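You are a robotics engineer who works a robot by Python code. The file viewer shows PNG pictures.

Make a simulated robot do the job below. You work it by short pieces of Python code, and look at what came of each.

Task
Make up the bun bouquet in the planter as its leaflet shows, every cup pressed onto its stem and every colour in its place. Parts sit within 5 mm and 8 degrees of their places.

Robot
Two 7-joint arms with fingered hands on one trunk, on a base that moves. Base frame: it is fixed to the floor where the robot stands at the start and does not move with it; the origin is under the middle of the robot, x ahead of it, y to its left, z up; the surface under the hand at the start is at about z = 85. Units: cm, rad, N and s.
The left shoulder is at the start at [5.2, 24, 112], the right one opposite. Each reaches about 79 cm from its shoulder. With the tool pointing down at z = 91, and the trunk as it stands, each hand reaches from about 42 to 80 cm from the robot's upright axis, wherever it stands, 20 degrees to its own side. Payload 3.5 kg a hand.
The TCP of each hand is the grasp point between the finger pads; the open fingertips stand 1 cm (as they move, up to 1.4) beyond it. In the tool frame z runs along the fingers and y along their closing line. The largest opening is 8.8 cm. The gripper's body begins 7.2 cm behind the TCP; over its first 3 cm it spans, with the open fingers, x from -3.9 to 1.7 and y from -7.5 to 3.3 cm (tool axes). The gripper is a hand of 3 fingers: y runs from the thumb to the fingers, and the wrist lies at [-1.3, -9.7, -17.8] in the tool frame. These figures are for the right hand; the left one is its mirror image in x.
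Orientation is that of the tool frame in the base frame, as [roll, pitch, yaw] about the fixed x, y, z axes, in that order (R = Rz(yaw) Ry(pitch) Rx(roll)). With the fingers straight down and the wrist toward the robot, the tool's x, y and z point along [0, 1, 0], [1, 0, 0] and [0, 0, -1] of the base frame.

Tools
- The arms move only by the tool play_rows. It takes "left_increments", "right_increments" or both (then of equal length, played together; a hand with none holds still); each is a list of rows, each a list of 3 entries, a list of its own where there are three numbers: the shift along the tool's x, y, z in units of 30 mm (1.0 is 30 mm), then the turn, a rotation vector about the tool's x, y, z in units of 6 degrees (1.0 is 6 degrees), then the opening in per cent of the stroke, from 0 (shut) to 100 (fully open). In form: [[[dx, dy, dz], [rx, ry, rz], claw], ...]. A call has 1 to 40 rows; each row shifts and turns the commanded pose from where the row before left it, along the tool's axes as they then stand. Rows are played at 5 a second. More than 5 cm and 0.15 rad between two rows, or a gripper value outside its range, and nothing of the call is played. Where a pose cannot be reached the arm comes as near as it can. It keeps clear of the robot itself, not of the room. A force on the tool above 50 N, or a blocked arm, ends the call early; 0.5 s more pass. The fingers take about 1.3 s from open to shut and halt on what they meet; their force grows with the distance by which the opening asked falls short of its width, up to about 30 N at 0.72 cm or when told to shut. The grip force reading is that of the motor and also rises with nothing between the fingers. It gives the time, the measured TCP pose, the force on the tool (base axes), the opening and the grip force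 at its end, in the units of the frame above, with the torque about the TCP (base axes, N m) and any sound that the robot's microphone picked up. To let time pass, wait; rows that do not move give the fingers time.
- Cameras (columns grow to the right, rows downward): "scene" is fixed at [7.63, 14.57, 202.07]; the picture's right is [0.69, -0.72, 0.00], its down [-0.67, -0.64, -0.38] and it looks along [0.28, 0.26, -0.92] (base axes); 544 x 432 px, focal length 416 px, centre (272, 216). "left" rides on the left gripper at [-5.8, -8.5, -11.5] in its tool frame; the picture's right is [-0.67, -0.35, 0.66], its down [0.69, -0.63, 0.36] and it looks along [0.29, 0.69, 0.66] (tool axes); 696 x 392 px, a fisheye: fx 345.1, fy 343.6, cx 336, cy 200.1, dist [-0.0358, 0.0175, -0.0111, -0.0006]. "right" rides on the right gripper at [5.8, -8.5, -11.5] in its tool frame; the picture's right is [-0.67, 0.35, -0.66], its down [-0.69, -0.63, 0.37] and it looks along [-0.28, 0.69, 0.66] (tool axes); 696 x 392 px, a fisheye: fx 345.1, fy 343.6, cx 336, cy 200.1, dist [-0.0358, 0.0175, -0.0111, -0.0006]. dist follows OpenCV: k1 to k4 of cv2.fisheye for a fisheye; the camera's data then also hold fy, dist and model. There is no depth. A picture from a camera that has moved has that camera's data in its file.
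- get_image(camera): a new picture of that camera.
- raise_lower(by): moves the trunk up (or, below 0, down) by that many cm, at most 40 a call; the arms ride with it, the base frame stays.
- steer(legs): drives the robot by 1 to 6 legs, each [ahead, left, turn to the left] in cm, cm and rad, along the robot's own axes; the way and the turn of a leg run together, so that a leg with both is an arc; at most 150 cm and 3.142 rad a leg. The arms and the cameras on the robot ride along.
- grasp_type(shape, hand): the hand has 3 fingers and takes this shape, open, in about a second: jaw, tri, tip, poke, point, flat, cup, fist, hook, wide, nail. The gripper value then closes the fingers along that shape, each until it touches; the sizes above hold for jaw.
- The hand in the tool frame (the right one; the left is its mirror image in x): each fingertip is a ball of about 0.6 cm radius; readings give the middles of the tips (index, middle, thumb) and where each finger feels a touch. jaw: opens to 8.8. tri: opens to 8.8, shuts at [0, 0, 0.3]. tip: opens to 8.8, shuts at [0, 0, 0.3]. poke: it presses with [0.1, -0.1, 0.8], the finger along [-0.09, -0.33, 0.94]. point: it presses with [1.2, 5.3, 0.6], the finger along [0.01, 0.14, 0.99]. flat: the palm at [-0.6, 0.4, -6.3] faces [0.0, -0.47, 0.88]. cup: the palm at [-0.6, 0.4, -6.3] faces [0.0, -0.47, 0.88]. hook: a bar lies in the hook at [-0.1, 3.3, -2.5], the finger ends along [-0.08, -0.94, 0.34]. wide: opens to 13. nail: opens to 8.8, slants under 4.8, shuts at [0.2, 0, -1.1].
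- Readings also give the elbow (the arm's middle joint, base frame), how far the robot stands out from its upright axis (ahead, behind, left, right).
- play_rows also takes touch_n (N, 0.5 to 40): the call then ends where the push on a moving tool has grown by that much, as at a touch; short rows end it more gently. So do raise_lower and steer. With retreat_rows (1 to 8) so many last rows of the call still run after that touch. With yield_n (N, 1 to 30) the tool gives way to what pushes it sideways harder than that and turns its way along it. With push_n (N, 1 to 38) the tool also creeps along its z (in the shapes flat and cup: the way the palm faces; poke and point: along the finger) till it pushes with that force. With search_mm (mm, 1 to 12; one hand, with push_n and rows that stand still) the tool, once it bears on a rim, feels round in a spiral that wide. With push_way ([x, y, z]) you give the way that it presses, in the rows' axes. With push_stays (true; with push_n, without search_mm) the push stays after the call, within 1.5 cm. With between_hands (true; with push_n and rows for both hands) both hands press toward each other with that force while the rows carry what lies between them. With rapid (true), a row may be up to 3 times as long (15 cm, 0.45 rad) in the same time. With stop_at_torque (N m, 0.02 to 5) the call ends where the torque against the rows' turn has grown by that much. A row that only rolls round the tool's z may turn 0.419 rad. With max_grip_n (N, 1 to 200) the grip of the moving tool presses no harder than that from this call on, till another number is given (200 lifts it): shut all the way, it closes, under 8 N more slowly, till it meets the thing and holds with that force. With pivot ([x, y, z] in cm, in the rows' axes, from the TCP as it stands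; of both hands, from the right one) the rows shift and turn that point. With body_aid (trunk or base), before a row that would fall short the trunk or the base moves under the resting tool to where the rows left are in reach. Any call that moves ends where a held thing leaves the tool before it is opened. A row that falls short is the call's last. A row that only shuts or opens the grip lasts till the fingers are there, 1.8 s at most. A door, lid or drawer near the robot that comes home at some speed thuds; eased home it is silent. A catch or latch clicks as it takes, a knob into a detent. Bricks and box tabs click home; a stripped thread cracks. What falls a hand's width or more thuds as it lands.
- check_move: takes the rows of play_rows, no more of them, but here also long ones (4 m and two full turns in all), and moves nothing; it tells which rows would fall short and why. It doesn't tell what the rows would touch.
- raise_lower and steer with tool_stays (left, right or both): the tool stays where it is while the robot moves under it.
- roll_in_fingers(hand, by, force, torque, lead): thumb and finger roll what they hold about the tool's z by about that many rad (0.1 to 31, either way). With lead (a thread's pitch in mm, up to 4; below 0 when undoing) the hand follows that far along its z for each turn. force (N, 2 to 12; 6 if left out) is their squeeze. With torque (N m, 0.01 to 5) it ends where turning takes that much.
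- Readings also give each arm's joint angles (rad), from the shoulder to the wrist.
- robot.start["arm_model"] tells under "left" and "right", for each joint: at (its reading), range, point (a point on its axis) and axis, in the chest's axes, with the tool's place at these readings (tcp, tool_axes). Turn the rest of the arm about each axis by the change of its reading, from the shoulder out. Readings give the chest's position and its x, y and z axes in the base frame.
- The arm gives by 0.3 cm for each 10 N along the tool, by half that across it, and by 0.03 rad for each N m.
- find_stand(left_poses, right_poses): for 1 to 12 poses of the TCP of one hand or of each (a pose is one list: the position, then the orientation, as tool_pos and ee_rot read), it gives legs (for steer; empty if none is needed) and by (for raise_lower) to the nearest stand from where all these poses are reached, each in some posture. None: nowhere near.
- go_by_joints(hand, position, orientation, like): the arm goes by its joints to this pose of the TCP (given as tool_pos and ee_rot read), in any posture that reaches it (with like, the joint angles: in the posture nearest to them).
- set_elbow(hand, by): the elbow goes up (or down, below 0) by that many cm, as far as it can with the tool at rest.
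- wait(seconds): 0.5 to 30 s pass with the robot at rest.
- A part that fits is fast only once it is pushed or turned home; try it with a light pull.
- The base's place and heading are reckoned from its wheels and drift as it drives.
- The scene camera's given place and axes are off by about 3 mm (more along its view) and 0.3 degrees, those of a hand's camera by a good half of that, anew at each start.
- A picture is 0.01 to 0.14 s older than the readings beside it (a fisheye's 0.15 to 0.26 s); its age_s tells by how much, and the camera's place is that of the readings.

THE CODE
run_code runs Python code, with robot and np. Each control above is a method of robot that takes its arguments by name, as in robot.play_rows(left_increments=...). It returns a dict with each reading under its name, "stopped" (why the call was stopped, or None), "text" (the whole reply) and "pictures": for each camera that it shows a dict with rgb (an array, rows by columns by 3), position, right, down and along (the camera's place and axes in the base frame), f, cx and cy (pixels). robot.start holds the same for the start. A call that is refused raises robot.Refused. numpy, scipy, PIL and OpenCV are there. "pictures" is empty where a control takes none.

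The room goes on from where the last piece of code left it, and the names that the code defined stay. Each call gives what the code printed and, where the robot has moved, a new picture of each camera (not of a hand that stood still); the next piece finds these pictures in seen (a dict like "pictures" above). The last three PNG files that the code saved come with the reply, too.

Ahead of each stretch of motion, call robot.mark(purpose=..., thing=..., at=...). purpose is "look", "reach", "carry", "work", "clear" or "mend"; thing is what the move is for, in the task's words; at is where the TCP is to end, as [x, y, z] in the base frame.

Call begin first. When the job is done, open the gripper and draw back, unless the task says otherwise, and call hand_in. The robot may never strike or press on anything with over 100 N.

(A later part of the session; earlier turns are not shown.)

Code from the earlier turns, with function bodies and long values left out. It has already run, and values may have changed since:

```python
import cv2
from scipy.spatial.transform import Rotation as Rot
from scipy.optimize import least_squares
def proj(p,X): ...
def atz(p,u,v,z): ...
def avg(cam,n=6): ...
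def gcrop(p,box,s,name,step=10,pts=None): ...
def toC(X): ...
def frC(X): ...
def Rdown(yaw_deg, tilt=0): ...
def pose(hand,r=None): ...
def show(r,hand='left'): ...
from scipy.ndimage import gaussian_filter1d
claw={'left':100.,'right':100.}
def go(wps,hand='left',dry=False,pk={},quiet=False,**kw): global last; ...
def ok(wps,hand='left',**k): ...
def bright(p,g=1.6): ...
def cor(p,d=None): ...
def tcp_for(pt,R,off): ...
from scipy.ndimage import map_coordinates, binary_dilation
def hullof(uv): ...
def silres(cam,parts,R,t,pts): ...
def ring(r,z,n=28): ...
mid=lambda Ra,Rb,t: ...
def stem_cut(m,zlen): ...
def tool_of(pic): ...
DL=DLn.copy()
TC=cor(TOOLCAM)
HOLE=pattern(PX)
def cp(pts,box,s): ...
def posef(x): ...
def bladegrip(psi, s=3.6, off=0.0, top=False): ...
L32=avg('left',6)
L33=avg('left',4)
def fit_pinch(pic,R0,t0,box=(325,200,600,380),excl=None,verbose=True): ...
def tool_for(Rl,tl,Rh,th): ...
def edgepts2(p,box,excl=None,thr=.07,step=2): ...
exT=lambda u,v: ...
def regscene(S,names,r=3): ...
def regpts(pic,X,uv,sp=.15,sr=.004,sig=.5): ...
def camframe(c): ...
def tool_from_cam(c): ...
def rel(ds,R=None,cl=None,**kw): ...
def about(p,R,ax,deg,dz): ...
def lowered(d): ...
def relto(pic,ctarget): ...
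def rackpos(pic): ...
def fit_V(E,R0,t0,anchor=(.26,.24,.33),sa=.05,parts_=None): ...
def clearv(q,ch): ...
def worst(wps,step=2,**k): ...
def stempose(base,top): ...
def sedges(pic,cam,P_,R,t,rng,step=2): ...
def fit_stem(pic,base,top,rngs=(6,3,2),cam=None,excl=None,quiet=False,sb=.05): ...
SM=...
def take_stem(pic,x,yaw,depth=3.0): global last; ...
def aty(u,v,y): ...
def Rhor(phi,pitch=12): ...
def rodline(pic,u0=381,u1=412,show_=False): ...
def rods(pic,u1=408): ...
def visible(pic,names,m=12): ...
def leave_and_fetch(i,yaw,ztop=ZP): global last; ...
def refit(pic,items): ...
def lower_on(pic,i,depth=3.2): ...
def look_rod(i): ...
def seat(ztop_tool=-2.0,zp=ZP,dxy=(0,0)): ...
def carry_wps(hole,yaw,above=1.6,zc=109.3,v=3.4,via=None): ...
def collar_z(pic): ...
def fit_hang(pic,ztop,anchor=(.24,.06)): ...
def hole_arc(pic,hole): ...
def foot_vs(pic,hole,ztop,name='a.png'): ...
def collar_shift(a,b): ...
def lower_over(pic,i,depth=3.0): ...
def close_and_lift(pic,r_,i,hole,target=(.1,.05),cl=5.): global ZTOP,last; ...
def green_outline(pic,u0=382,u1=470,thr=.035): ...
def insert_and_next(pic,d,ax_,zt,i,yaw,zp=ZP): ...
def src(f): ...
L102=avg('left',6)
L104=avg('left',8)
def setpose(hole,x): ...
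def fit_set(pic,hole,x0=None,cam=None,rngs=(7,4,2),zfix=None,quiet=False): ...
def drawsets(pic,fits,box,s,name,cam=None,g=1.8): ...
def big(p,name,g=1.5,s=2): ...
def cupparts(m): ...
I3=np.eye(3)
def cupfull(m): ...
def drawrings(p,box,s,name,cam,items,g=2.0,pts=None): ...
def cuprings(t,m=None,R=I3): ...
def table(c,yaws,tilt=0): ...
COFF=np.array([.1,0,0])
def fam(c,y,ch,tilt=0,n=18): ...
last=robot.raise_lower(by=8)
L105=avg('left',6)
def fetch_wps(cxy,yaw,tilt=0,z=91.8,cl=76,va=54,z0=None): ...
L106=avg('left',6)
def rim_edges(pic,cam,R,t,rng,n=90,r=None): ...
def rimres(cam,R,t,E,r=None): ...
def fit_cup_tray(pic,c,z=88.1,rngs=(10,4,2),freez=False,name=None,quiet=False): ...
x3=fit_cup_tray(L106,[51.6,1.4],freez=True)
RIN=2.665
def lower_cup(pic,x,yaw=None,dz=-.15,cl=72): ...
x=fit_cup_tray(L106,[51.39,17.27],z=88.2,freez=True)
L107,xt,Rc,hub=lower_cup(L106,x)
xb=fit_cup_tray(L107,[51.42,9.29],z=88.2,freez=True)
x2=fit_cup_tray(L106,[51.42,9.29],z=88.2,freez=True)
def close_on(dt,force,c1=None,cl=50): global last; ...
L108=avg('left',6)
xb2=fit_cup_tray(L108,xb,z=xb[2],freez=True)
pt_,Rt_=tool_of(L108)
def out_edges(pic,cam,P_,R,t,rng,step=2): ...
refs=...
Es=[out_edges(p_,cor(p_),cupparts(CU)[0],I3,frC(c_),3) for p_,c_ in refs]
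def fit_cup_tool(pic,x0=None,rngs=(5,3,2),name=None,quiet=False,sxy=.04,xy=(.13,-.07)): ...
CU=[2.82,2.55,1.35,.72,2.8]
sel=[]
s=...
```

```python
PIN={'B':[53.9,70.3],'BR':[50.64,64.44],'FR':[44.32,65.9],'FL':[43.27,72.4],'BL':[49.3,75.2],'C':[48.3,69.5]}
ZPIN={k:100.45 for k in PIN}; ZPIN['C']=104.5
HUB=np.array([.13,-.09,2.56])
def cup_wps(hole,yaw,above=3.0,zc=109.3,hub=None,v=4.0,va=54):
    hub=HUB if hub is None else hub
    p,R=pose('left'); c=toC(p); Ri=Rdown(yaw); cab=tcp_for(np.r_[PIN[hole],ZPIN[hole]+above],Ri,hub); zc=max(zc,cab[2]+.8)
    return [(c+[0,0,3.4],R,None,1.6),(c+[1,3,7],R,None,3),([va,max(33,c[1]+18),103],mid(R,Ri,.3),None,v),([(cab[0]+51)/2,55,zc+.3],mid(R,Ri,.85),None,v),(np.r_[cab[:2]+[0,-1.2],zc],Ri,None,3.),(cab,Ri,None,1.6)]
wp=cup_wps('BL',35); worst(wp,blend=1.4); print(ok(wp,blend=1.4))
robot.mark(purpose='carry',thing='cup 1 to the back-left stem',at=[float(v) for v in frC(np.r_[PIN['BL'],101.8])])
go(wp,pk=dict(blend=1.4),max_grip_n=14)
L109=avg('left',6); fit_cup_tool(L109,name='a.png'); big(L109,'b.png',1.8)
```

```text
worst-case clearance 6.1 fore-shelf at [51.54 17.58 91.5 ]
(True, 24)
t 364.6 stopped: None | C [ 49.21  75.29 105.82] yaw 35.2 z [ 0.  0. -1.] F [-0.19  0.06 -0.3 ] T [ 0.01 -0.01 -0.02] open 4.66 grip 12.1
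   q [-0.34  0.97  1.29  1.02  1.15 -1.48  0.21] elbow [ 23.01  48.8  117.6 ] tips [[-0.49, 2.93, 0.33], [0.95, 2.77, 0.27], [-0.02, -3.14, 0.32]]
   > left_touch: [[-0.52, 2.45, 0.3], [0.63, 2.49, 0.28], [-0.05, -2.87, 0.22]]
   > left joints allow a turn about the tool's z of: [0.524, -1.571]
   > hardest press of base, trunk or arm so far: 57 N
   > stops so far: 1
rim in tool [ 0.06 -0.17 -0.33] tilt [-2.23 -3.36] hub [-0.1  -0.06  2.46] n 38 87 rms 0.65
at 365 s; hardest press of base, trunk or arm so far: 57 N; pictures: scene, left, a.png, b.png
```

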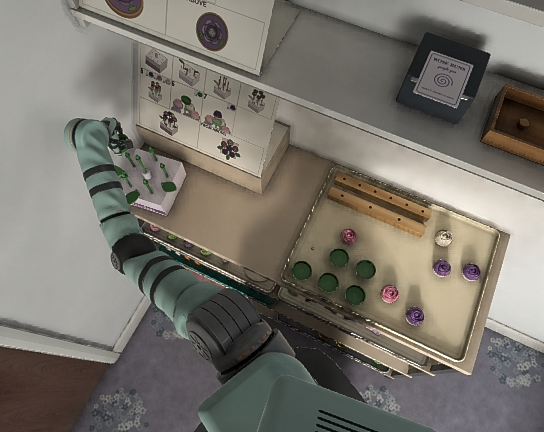

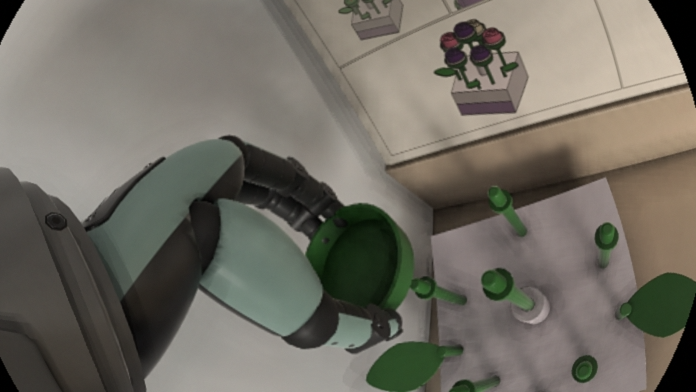

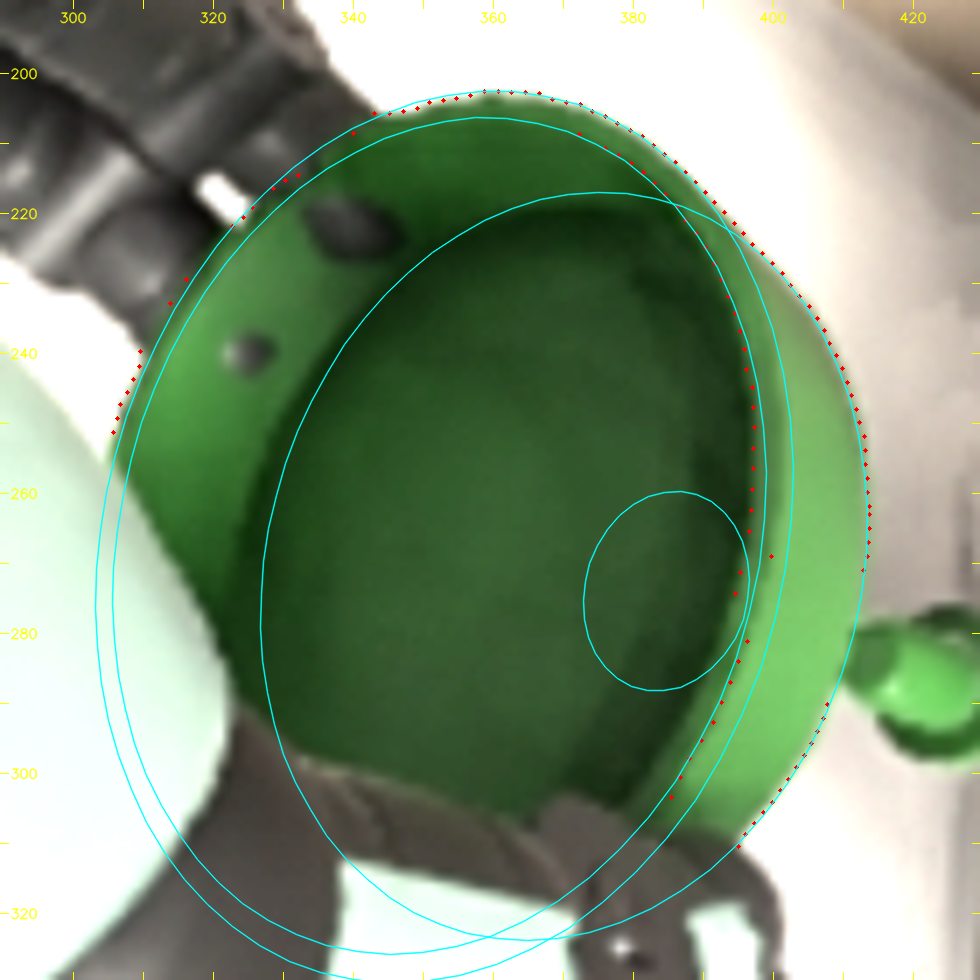

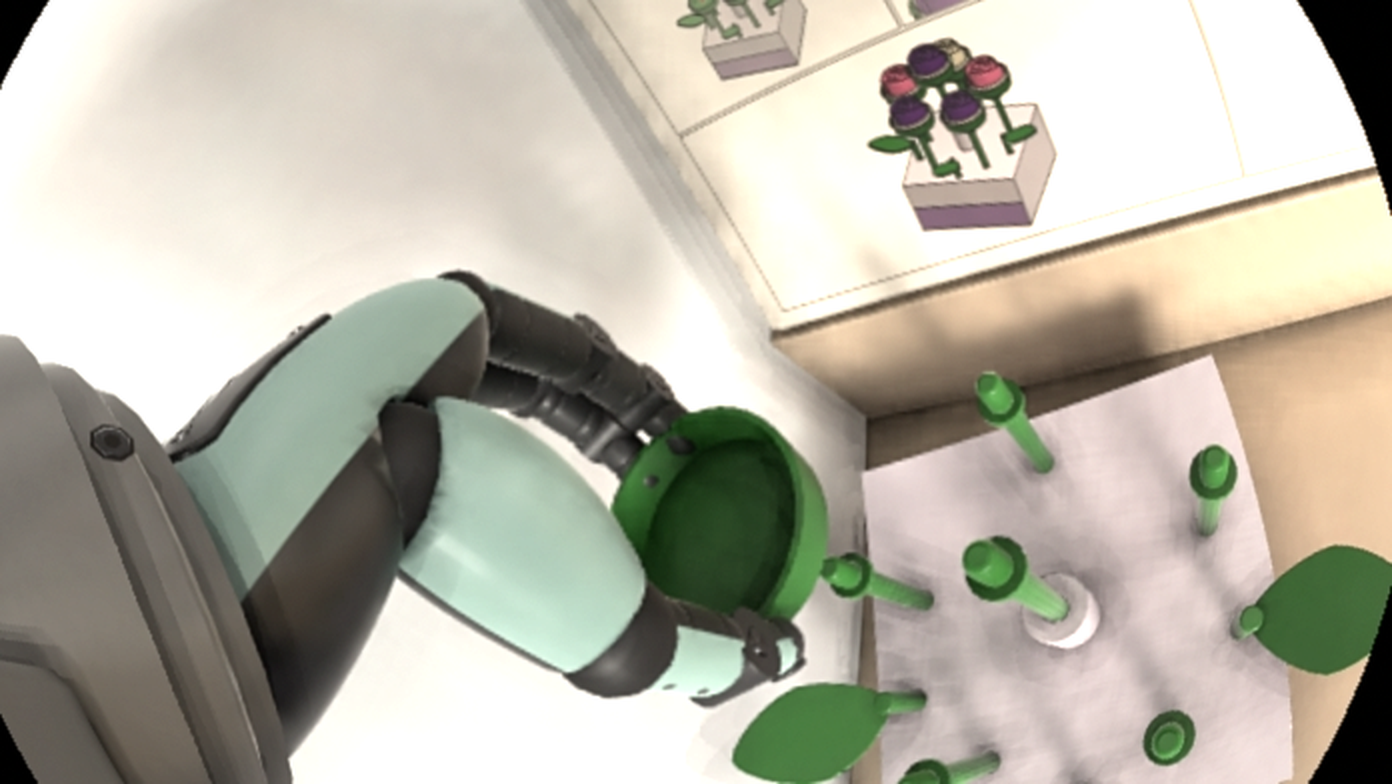

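```python
F109={k:fit_set(L109,k,x0=np.r_[PIN[k],ZPIN[k]]) for k in ['B','BR','FR','BL','C']}
drawsets(L109,F109,(400,170,630,392),4.5,'a.png')
pt_,Rt_=tool_of(L109); print(toC(pt_),toC(pose('left')[0]))
for zf in (100.3,100.45,100.6):
    xf,_=fit_set(L109,'BL',x0=np.r_[PIN['BL'],100.45],zfix=zf,quiet=True); print(xf,Rt_.T@(frC(xf[:3])-pt_))
```

```text
B top [ 53.49  69.97 101.  ] lean [-0.27 -0.12] base off [-0.16 -0.25] n 42 rms 1.06
BR top [ 50.39  64.27 100.85] lean [-0.25 -0.01] base off [-0.03 -0.17] n 27 rms 0.78
FR top [ 44.19  65.75 101.02] lean [0.12 0.04] base off [-0. -0.] n 43 rms 0.20
BL top [ 49.16  74.94 100.65] lean [-0.   -0.09] base off [-0.16 -0.22] n 43 rms 0.89
C top [ 48.22  69.38 104.72] lean [ 0.18 -0.01] base off [-0.2  -0.24] n 37 rms 1.12
[ 49.19  75.25 105.82] [ 49.21  75.29 105.82]
[ 49.25  75.17 100.3   -0.16  -0.22] [-0.11  0.01  5.52]
[ 49.21  75.06 100.45  -0.16  -0.2 ] [-0.17 -0.09  5.37]
[ 49.17  74.97 100.6   -0.16  -0.21] [-0.23 -0.17  5.22]
at 365 s; hardest press of base, trunk or arm so far: 57 N; pictures: a.png
```

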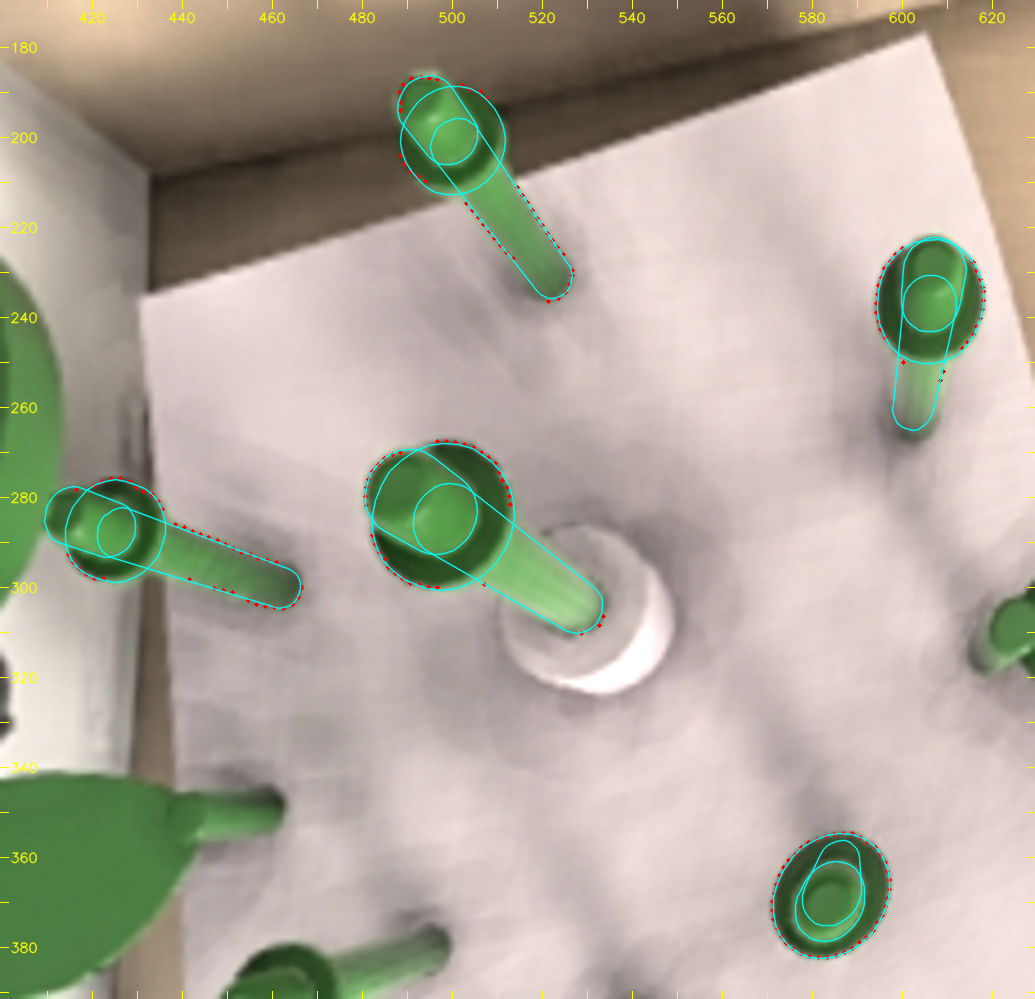

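```python
KS=['B','BR','FR','FL','BL','C']
def stem_edges(pic,cam,k,x,rng): return sedges(pic,cam,stem_cut(SM,x[2]-HOLE[k][2]),*setpose(k,x),rng)
def bundle(pics,vis,X0,its=(4,2),sp=.15,sr=.004):
    n=len(pics); y=np.r_[np.concatenate([np.r_[X0[k][:2],X0[k][3:]] for k in KS]),X0['C'][2],0,np.zeros(6*n)]
    def un(y): return {k:np.r_[y[4*j:4*j+2],y[24] if k=='C' else 100.45,y[4*j+2:4*j+4]] for j,k in enumerate(KS)},[cor(p,DL+y[26+6*i:32+6*i]) for i,p in enumerate(pics)]
    for rng in its:
        X,cams=un(y); Es=[{k:stem_edges(p,c_,k,X[k],rng) for k in v} for p,c_,v in zip(pics,cams,vis)]
        def f(y):
            X,cams=un(y); r=[np.concatenate([X[k][3:] for k in KS])/.05,[y[25]/.3]]
            for i,(c_,E) in enumerate(zip(cams,Es)):
                r+=[y[26+6*i:29+6*i]/sp,y[29+6*i:32+6*i]/sr]
                r+=[(silres(c_,stem_cut(SM,X[k][2]-HOLE[k][2]),*setpose(k,X[k]),e)-y[25])/.7 for k,e in E.items() if len(e)]
            return np.concatenate(r)
        s=least_squares(f,y,loss='soft_l1',x_scale=np.r_[[.1]*26,[.1,.1,.1,.003,.003,.003]*n],max_nfev=12); y=s.x
    X,cams=un(y); print('rms %.2f bias %.2f'%(np.sqrt(np.mean(s.fun**2)),y[25]))
    for k in KS: print(k,X[k])
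    for p,c_ in zip(pics,cams): print('  shift',toC(c_['position']-cor(p)['position']))
    return X,cams
import time; t0=time.time()
ST={k:np.r_[PIN[k],ZPIN[k],0,0] for k in KS}
ST,cams=bundle([L102,L104,L105,L109],[KS[:5],KS[:4],['B','BR','FR','FL','C'],['B','BR','FR','BL','C']],ST); print(time.time()-t0)
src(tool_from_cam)
pt_,Rt_=tool_from_cam(cams[-1]); print(toC(pt_),'pin in tool',Rt_.T@(frC(ST['BL'][:3])-pt_),toC(Rt_[:,2]))
```

```text
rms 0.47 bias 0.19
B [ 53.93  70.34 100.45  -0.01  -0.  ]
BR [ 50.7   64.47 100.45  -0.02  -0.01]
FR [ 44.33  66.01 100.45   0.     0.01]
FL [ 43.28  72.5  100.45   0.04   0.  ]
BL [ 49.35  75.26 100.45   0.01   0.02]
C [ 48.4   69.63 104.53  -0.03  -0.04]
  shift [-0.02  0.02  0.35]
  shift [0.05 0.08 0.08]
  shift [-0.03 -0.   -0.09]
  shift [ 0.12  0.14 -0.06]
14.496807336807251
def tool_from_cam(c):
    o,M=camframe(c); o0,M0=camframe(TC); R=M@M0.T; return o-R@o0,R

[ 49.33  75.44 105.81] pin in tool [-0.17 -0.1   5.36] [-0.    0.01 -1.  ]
at 365 s; hardest press of base, trunk or arm so far: 57 N; pictures: none, as the robot has not moved
```

```python
def trows(ds,cl=None):
    cl=claw['left'] if cl is None else cl
    return [[[float(v)/3 for v in d_],[0,0,0],cl] for d_ in ds]
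robot.mark(purpose='work',thing='cup 1 onto its stem',at=[float(v) for v in frC(np.r_[ST['BL'][:2],101.7])])
dx,dy=-.19,-.07
last=robot.play_rows(left_increments=trows([(dx*.4,dy*.4,.4),(dx*.6,dy*.6,.9),(0,0,.8),(0,0,.4)])); show(last)
L110=avg('left',6); fit_cup_tool(L110)
def reg1(pic,vis,sp=.15,sr=.004,its=(4,2),X=None):
    X=ST if X is None else X; y=np.zeros(6)
    for rng in its:
        c_=cor(pic,DL+y); E={k:stem_edges(pic,c_,k,X[k],rng) for k in vis}
        def f(y):
            c_=cor(pic,DL+y); return np.concatenate([y[:3]/sp,y[3:]/sr]+[(silres(c_,stem_cut(SM,X[k][2]-HOLE[k][2]),*setpose(k,X[k]),e)-.19)/.7 for k,e in E.items() if len(e)])
        s=least_squares(f,y,loss='soft_l1',x_scale=[.1]*3+[.003]*3); y=s.x
    c_=cor(pic,DL+y); print('reg n',{k:len(e) for k,e in E.items()},'rms %.2f'%np.sqrt(np.mean(s.fun**2)),'shift',toC(c_['position']-cor(pic)['position'])); return c_,{k:(X[k],e) for k,e in E.items()}
def pin_in_tool(c_,k):
    pt_,Rt_=tool_from_cam(c_); v=Rt_.T@(frC(ST[k][:3])-pt_); print('tcp',toC(pt_),'pin in tool',v); return v
c_,FF=reg1(L110,['B','BR','FR','BL','C']); pin_in_tool(c_,'BL'); drawsets(L110,FF,(380,150,640,392),4,'a.png',cam=c_)
```

```text
t 366.0 stopped: None | C [ 49.23  74.95 103.4 ] yaw 35.2 z [ 0.  0. -1.] F [-0.62  1.03 -0.6 ] T [ 0.01  0.01 -0.02] open 4.66 grip 11.9
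   q [-0.32  0.93  1.27  1.01  1.13 -1.42  0.18] elbow [ 22.71  48.39 116.59] tips [[-0.47, 2.83, 0.3], [0.95, 2.77, 0.27], [-0.02, -3.14, 0.32]]
   > left_touch: [[-0.48, 2.5, 0.33], [0.78, 2.51, 0.28], [-0.06, -2.83, 0.21]]
   > left joints allow a turn about the tool's z of: [0.524, -1.571]
   > hardest press of base, trunk or arm so far: 57 N
   > stops so far: 1
rim in tool [-0.   -0.25 -0.47] tilt [-0.58 -2.37] hub [-0.12 -0.23  2.33] n 40 92 rms 0.77
reg n {'B': 56, 'BR': 39, 'FR': 39, 'BL': 33, 'C': 52} rms 0.49 shift [ 0.04 -0.06  0.1 ]
tcp [ 49.2   75.   103.36] pin in tool [0.12 0.27 2.91]
at 366 s; hardest press of base, trunk or arm so far: 57 N; pictures: scene, left, a.png
```

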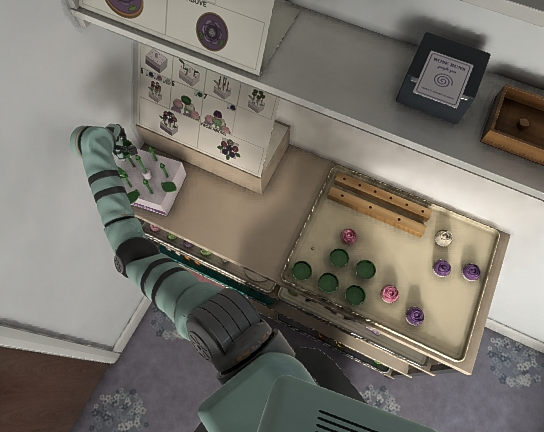

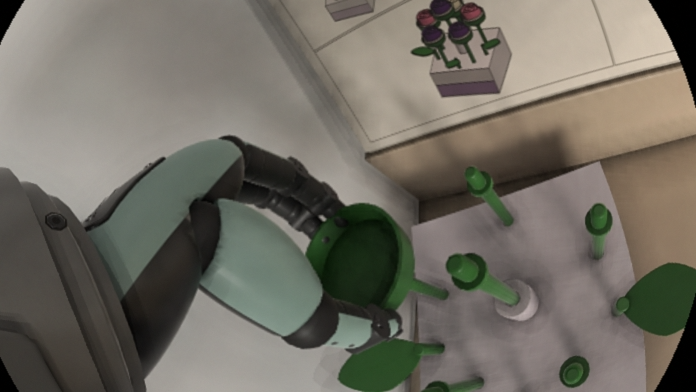

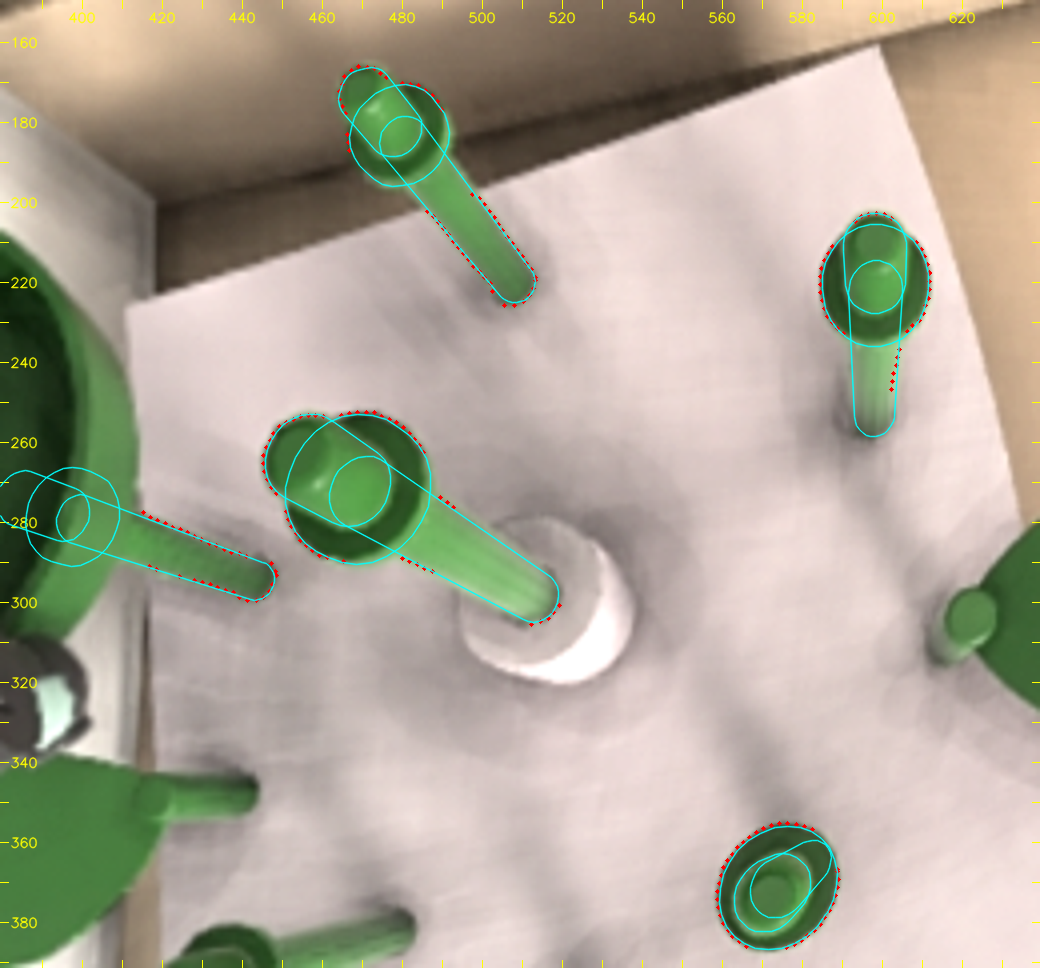

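```python
last=robot.play_rows(left_increments=trows([(.10,.28,.12)])); show(last)
L111=avg('left',6); fit_cup_tool(L111)
c_,FF=reg1(L111,['B','BR','FR','BL','C']); pin_in_tool(c_,'BL');
```

```text
t 366.6 stopped: None | C [ 49.42  75.23 103.26] yaw 35.2 z [ 0.  0. -1.] F [ 0.42 -0.34 -0.5 ] T [ 0.01 -0.   -0.02] open 4.66 grip 12.2
   q [-0.32  0.94  1.26  0.98  1.12 -1.4   0.16] elbow [ 22.84  48.38 116.64] tips [[-0.47, 2.83, 0.3], [0.95, 2.77, 0.27], [-0.02, -3.14, 0.32]]
   > left_touch: [[-0.56, 2.49, 0.28], [0.73, 2.51, 0.31], [0.02, -2.78, 0.17]]
   > left joints allow a turn about the tool's z of: [0.524, -1.571]
   > hardest press of base, trunk or arm so far: 57 N
   > stops so far: 1
rim in tool [ 0.02 -0.2  -0.38] tilt [-1.48 -2.62] hub [-0.11 -0.13  2.42] n 39 81 rms 0.73
reg n {'B': 49, 'BR': 40, 'FR': 34, 'BL': 27, 'C': 53} rms 0.49 shift [-0.04 -0.    0.2 ]
tcp [ 49.36  75.23 103.37] pin in tool [0.02 0.   2.92]
at 367 s; hardest press of base, trunk or arm so far: 57 N; pictures: scene, left
```

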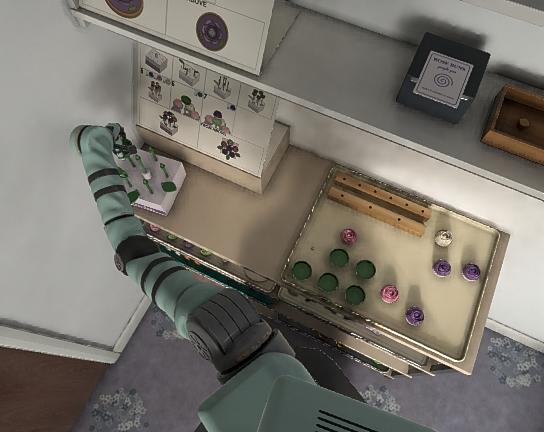

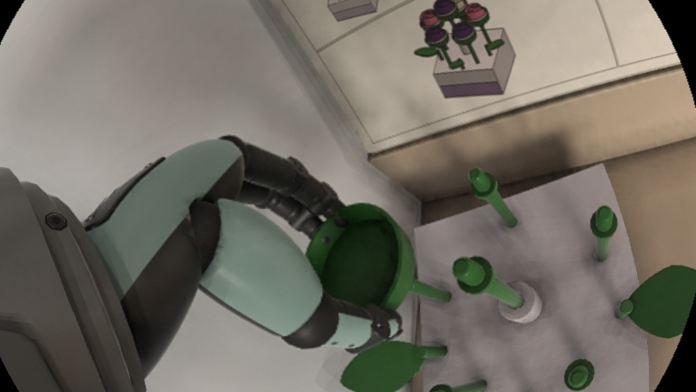

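```python
last=robot.play_rows(left_increments=trows([(0,0,.2)]*9),touch_n=2.5); show(last)
L112=avg('left',6); fit_cup_tool(L112,name='a.png')
c_,FF=reg1(L112,['B','BR','FR','C']); pin_in_tool(c_,'BL'); FF['BL']=(ST['BL'],np.zeros((0,2))); drawsets(L112,FF,(350,200,500,330),7,'b.png',cam=c_)
```

```text
t 368.7 stopped: None | C [ 49.47  75.29 101.53] yaw 35.2 z [ 0.  0. -1.] F [0.05 1.14 0.8 ] T [-0.01  0.   -0.01] open 4.65 grip 11.2
   q [-0.3   0.93  1.25  0.95  1.1  -1.35  0.12] elbow [ 23.36  48.1  116.17] tips [[-0.47, 2.83, 0.3], [0.95, 2.77, 0.27], [-0.02, -3.14, 0.32]]
   > left_touch: [[-0.49, 2.48, 0.26], [0.64, 2.56, 0.28], [0.05, -2.79, 0.15]]
   > left joints allow a turn about the tool's z of: [0.524, -1.571]
   > hardest press of base, trunk or arm so far: 57 N
   > stops so far: 1
rim in tool [ 0.05 -0.11 -0.22] tilt [-3.1  -1.52] hub [-0.02  0.04  2.57] n 45 85 rms 0.53
reg n {'B': 63, 'BR': 48, 'FR': 27, 'C': 58} rms 0.51 shift [-0.01  0.02  0.17]
tcp [ 49.46  75.27 101.68] pin in tool [ 0.05 -0.09  1.23]
at 369 s; hardest press of base, trunk or arm so far: 57 N; pictures: scene, left, a.png, b.png
```

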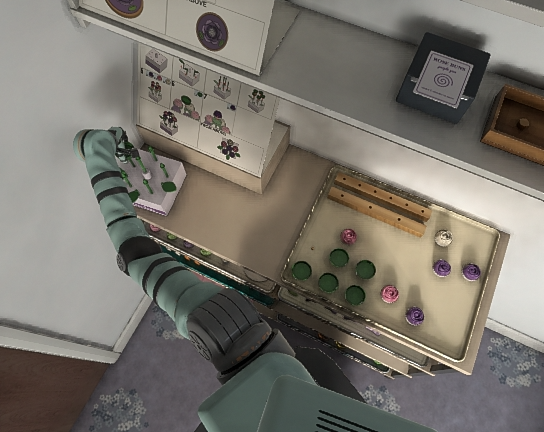

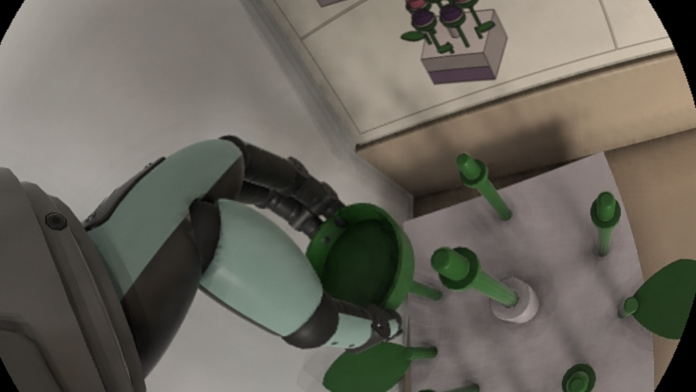

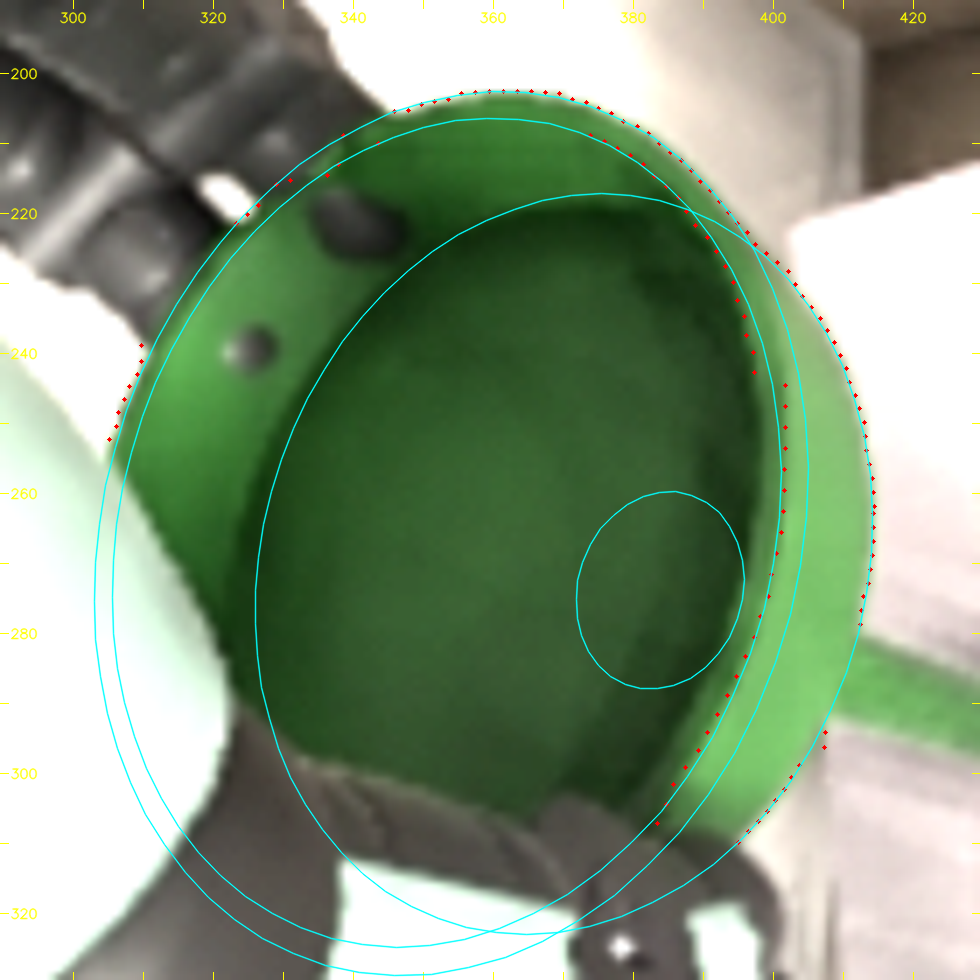

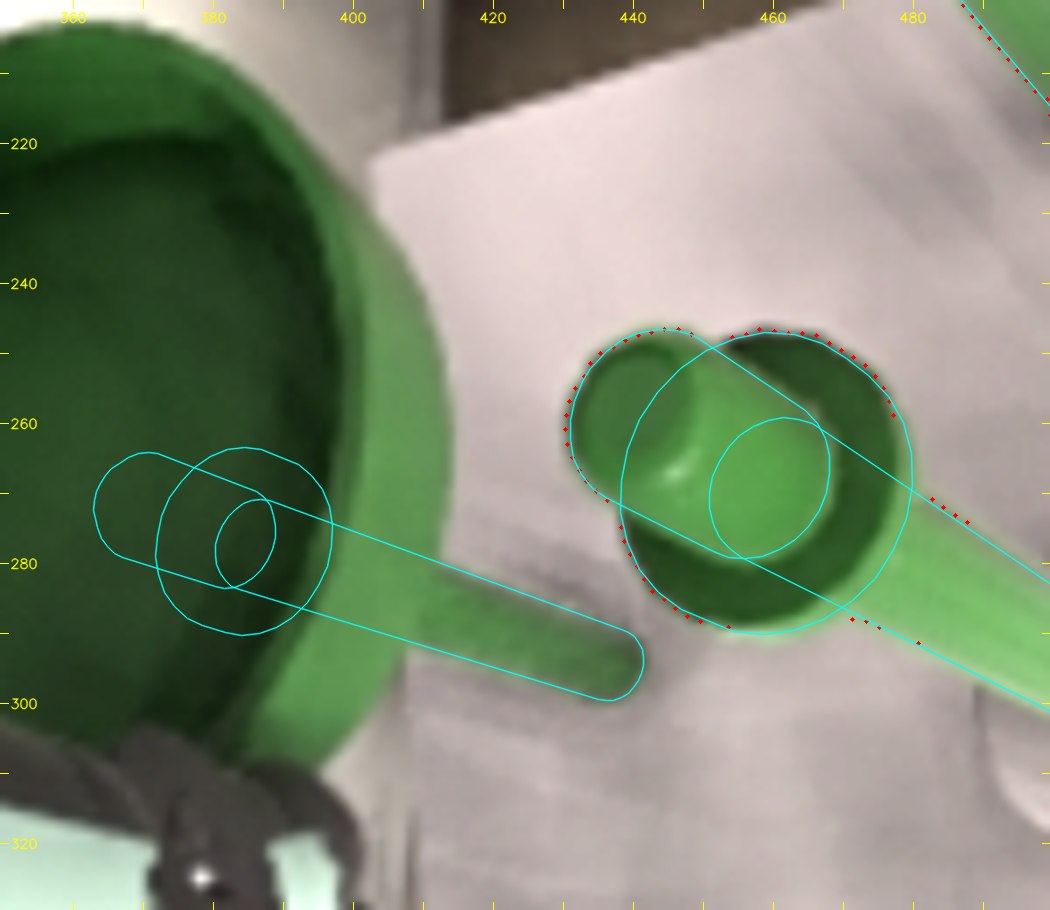

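```python
last=robot.play_rows(left_increments=trows([(0,0,0)]*5),push_n=8); show(last); print(last['left_mean force'] if 'left_mean force' in last else '')
L113=avg('left',6); fit_cup_tool(L113,name='a.png')
c_,FF=reg1(L113,['B','BR','FR','C']); pin_in_tool(c_,'BL'); FF['BL']=(ST['BL'],np.zeros((0,2))); drawsets(L113,FF,(350,200,500,330),7,'b.png',cam=c_)
```

```text
t 370.3 stopped: None | C [ 49.48  75.26 101.37] yaw 35.3 z [ 0.  0. -1.] F [0.72 0.3  5.6 ] T [0.03 0.01 0.  ] open 4.61 grip 9.7
   q [-0.3   0.93  1.25  0.94  1.1  -1.33  0.11] elbow [ 23.17  48.08 116.07] tips [[-0.41, 2.87, 0.38], [0.95, 2.77, 0.27], [0.06, -3.14, 0.24]]
   > left_touch: [[-0.43, 2.46, 0.29], [0.75, 2.49, 0.18], [-0.02, -2.85, 0.21]]
   > left joints allow a turn about the tool's z of: [0.524, -1.571]
   > heard: snap
   > hardest press of base, trunk or arm so far: 57 N
   > stops so far: 1
[0.22, 0.34, 5.01]
rim in tool [-0.01 -0.3  -0.7 ] tilt [-0.31 -2.12] hub [-0.12 -0.29  2.1 ] n 36 91 rms 0.80
reg n {'B': 64, 'BR': 49, 'FR': 25, 'C': 67} rms 0.54 shift [0.04 0.03 0.11]
tcp [ 49.5   75.28 101.39] pin in tool [ 0.07 -0.14  0.94]
at 370 s; hardest press of base, trunk or arm so far: 57 N; pictures: scene, a.png, b.png
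```

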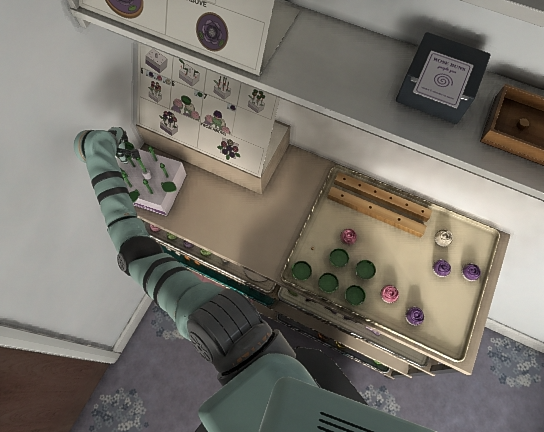

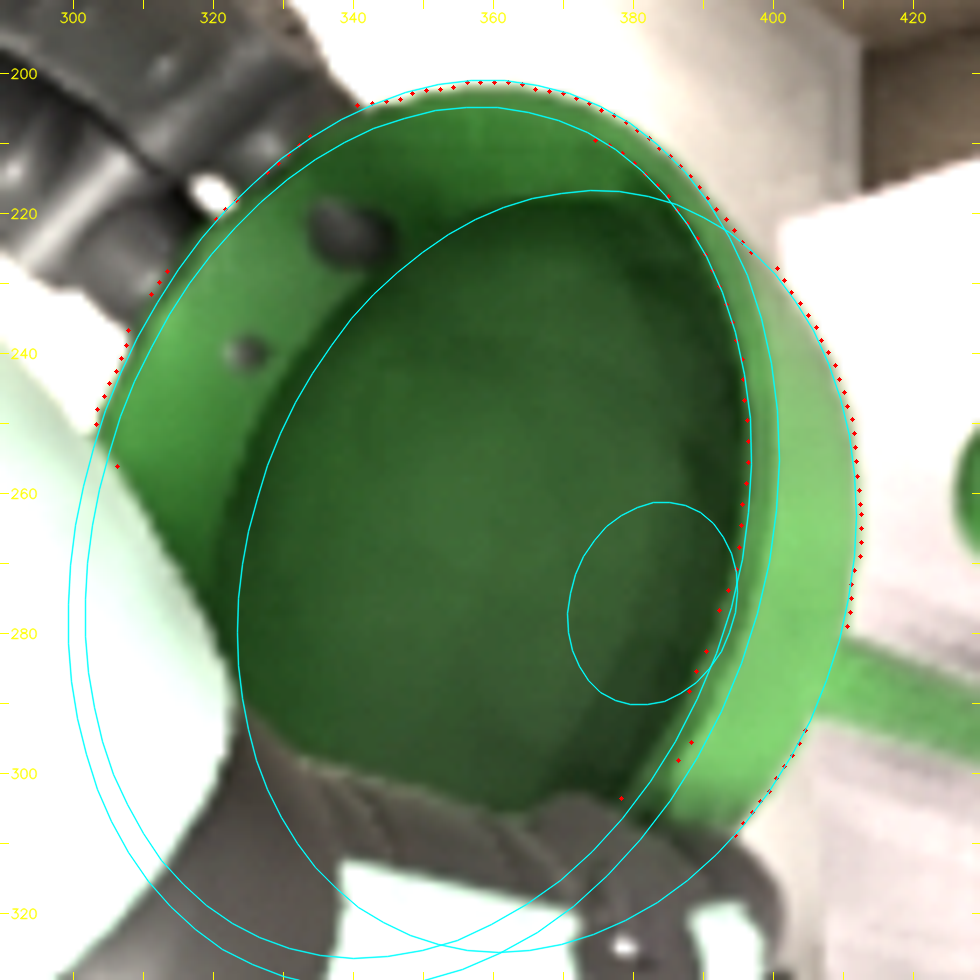

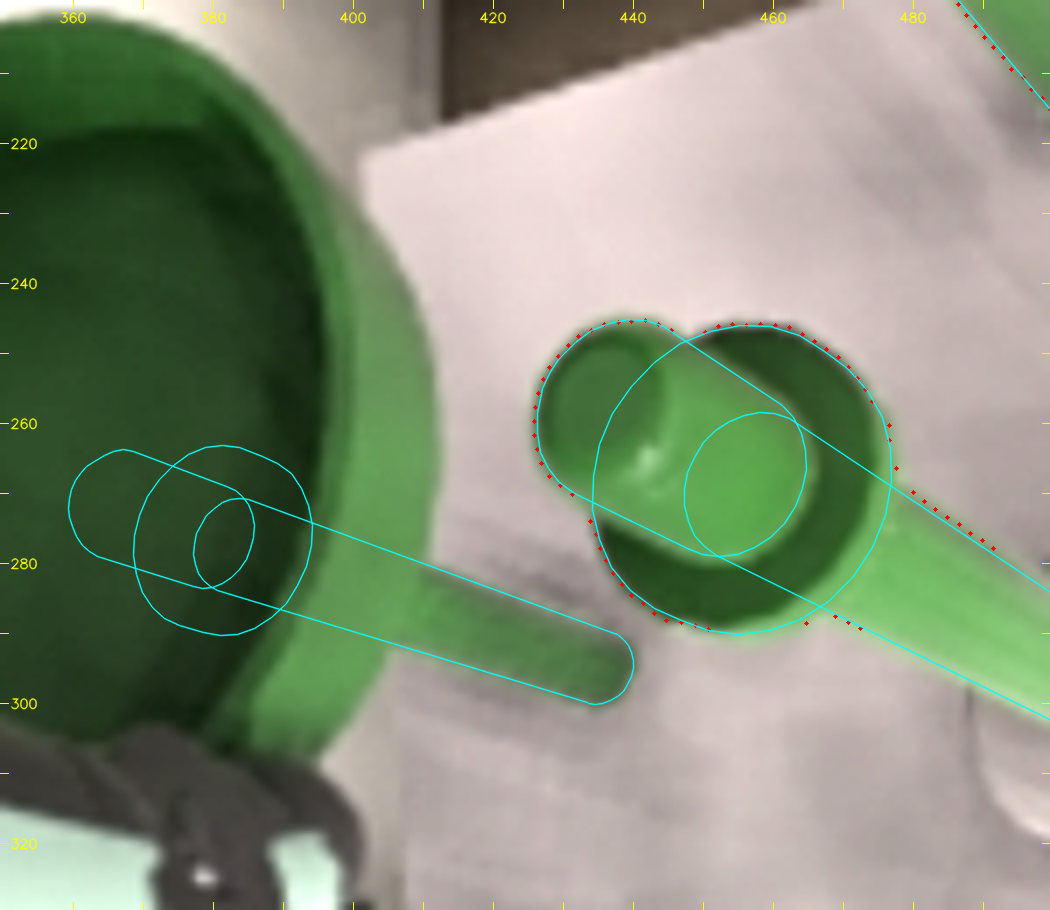

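```python
CUPS=[np.array(c) for c in [(51.40,17.29),(43.38,17.28),(51.42,9.29),(43.44,9.2),(51.45,1.3),(43.47,1.2)]]
def release_and_fetch(cxy,thing,yaw=45,cl=70,z0=106.6,z=91.8,cl2=74,dry=False,va=54,tilt=0):
    global last
    p,R=pose('left'); c=toC(p); c0=claw['left']; claw['left']=cl
    wp=fetch_wps(cxy,yaw,z0=z0,z=z,cl=cl2,va=va,tilt=tilt); wp=[(c+[0,0,1.3],R,None,1.)]+wp
    worst(wp,blend=1.3); good=ok(wp+[(wp[-1][0]-[0,0,z-87.8],None,None,4)],blend=1.3); print(good)
    if dry or not good[0]: claw['left']=c0; return None
    robot.mark(purpose='clear',thing='the part just placed',at=[float(v) for v in frC(np.r_[c[:2],z0])])
    last=robot.play_rows(left_increments=[[[0,0,0],[0,0,0],cl]],max_grip_n=200); show(last)
    robot.mark(purpose='reach',thing=thing,at=[float(v) for v in frC(np.r_[cxy[:2],87.9])])
    go(wp,pk=dict(blend=1.3)); return avg('left',6)
L114=release_and_fetch(CUPS[1],'cup 2 on the tray')
if L114: x=fit_cup_tray(L114,CUPS[1],z=88.2,freez=True,name='a.png'); x2=fit_cup_tray(L114,CUPS[3],z=88.2,freez=True); S22=avg('scene',6); gcrop(bright(S22,1.3),(95,130,205,230),9,'b.png')
```

```text
worst-case clearance 6.2 fore-shelf at [ 51.15  48.53 104.91]
(True, 24)
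t 372.3 stopped: None | C [ 49.6   75.37 101.39] yaw 35.4 z [-0.  0. -1.] F [ 0.1  -0.03 -0.1 ] T [0.02 0.02 0.05] open 6.23 grip 0.0
   q [-0.3   0.94  1.25  0.94  1.1  -1.34  0.12] elbow [ 23.47  48.18 116.61] tips [[-0.49, 3.7, 0.28], [0.91, 3.59, 0.34], [-0.05, -3.8, 0.27]]
   > left joints allow a turn about the tool's z of: [0.524, -1.571]
   > hardest press of base, trunk or arm so far: 57 N
   > stops so far: 1
t 377.9 stopped: None | C [43.1  17.39 91.59] yaw 44.9 z [ 0.01 -0.   -1.  ] F [ 0.37  0.83 -0.4 ] T [-0.01 -0.02  0.  ] open 6.51 grip 0.0
   q [-0.28  0.17 -0.24  2.26  0.26 -2.27  2.1 ] elbow [ 13.63  29.21 101.96] tips [[-0.52, 3.78, 0.24], [0.92, 3.75, 0.22], [-0.01, -3.85, 0.31]]
   > left joints allow a turn about the tool's z of: [2.094, -0.349]
   > hardest press of base, trunk or arm so far: 57 N
   > stops so far: 1
cup [43.34 17.49 87.91] n 69 rms 0.47
cup [43.42  9.37 87.94] n 90 rms 0.27
at 378 s; hardest press of base, trunk or arm so far: 57 N; pictures: scene, left, a.png, b.png
```

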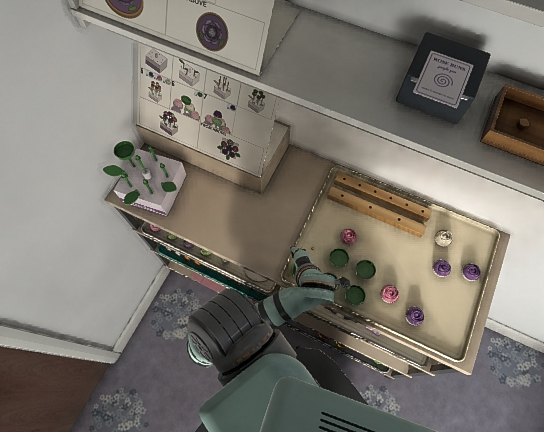

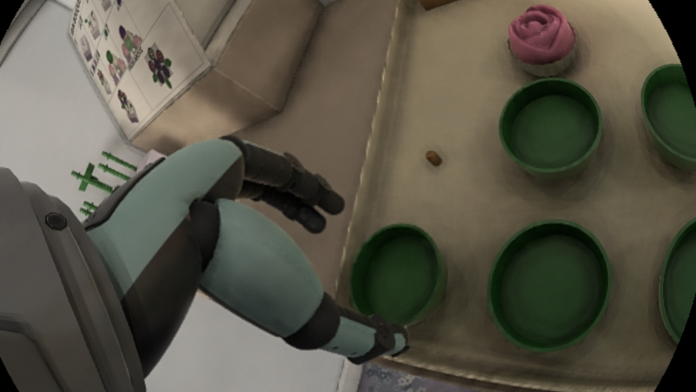

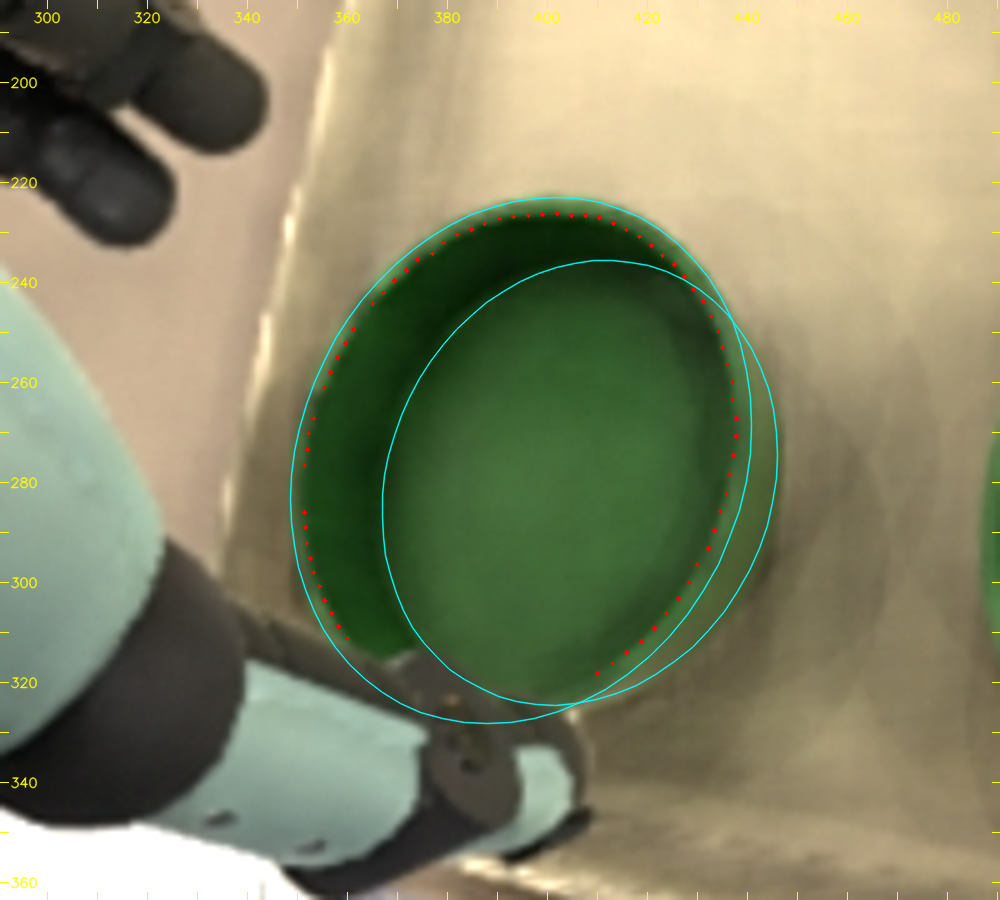

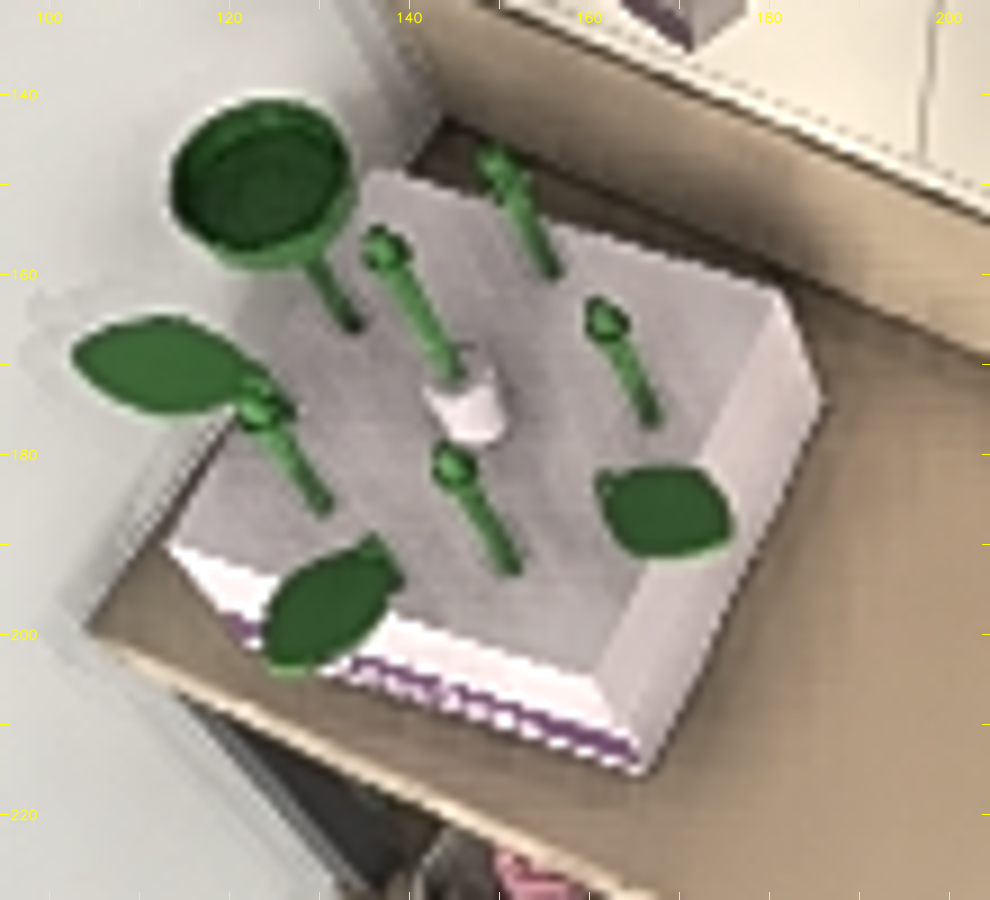

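```python
print([toC(atz(cor(L114),u,v,87.1)) for u,v in [(420,361),(480,378),(346,238)]])
def lower_cup(pic,x,yaw=None,dz=-.05,cl=70):
    Rk=pose('left')[1] if yaw is None else Rdown(yaw); ct=relto(pic,tcp_for(x+[0,0,dz],Rk,COFF))
    go([(ct+[0,0,2.0],Rk,None,1.2),(ct+[0,0,.5],Rk,cl,1.2),(ct,Rk,cl,.6)],pk=dict(blend=.8),quiet=True)
    return avg('left',4)
def where_cup(q,x,x2):
    xb=fit_cup_tray(q,x2,z=x2[2],freez=True,quiet=True); pt_,Rt_=tool_of(q); v=Rt_.T@(frC(xb+x-x2)-pt_); print('cup in tool via neighbour',v)
    drawrings(q,(290,190,430,330),7,'a.png',cor(q),cuprings(frC(xb+x-x2))[:2]+[frC(xb+x-x2)+ring(RIN,0,64)],2.6); return v
COFF=np.array([.13,-.05,0])
L115=lower_cup(L114,x,dz=-.15); show(last); v=where_cup(L115,x,x2)
```

```text
[array([39.2 , 15.17, 87.1 ]), array([38.99, 11.9 , 87.1 ]), array([45.44, 21.98, 87.1 ])]
t 379.3 stopped: None | C [43.26 17.1  87.94] yaw 44.9 z [ 0.01  0.   -1.  ] F [-0.51  0.06  0.5 ] T [0.01 0.03 0.02] open 6.21 grip 0.1
   q [-0.28  0.23 -0.28  2.14  0.23 -2.14  2.15] elbow [ 14.54  30.75 102.43] tips [[-0.48, 3.67, 0.26], [0.9, 3.61, 0.25], [-0.05, -3.76, 0.31]]
   > left joints allow a turn about the tool's z of: [2.094, -0.524]
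   > hardest press of base, trunk or arm so far: 57 N
   > stops so far: 1
cup in tool via neighbour [ 0.2  -0.03 -0.2 ]
at 379 s; hardest press of base, trunk or arm so far: 57 N; pictures: scene, left, a.png
```

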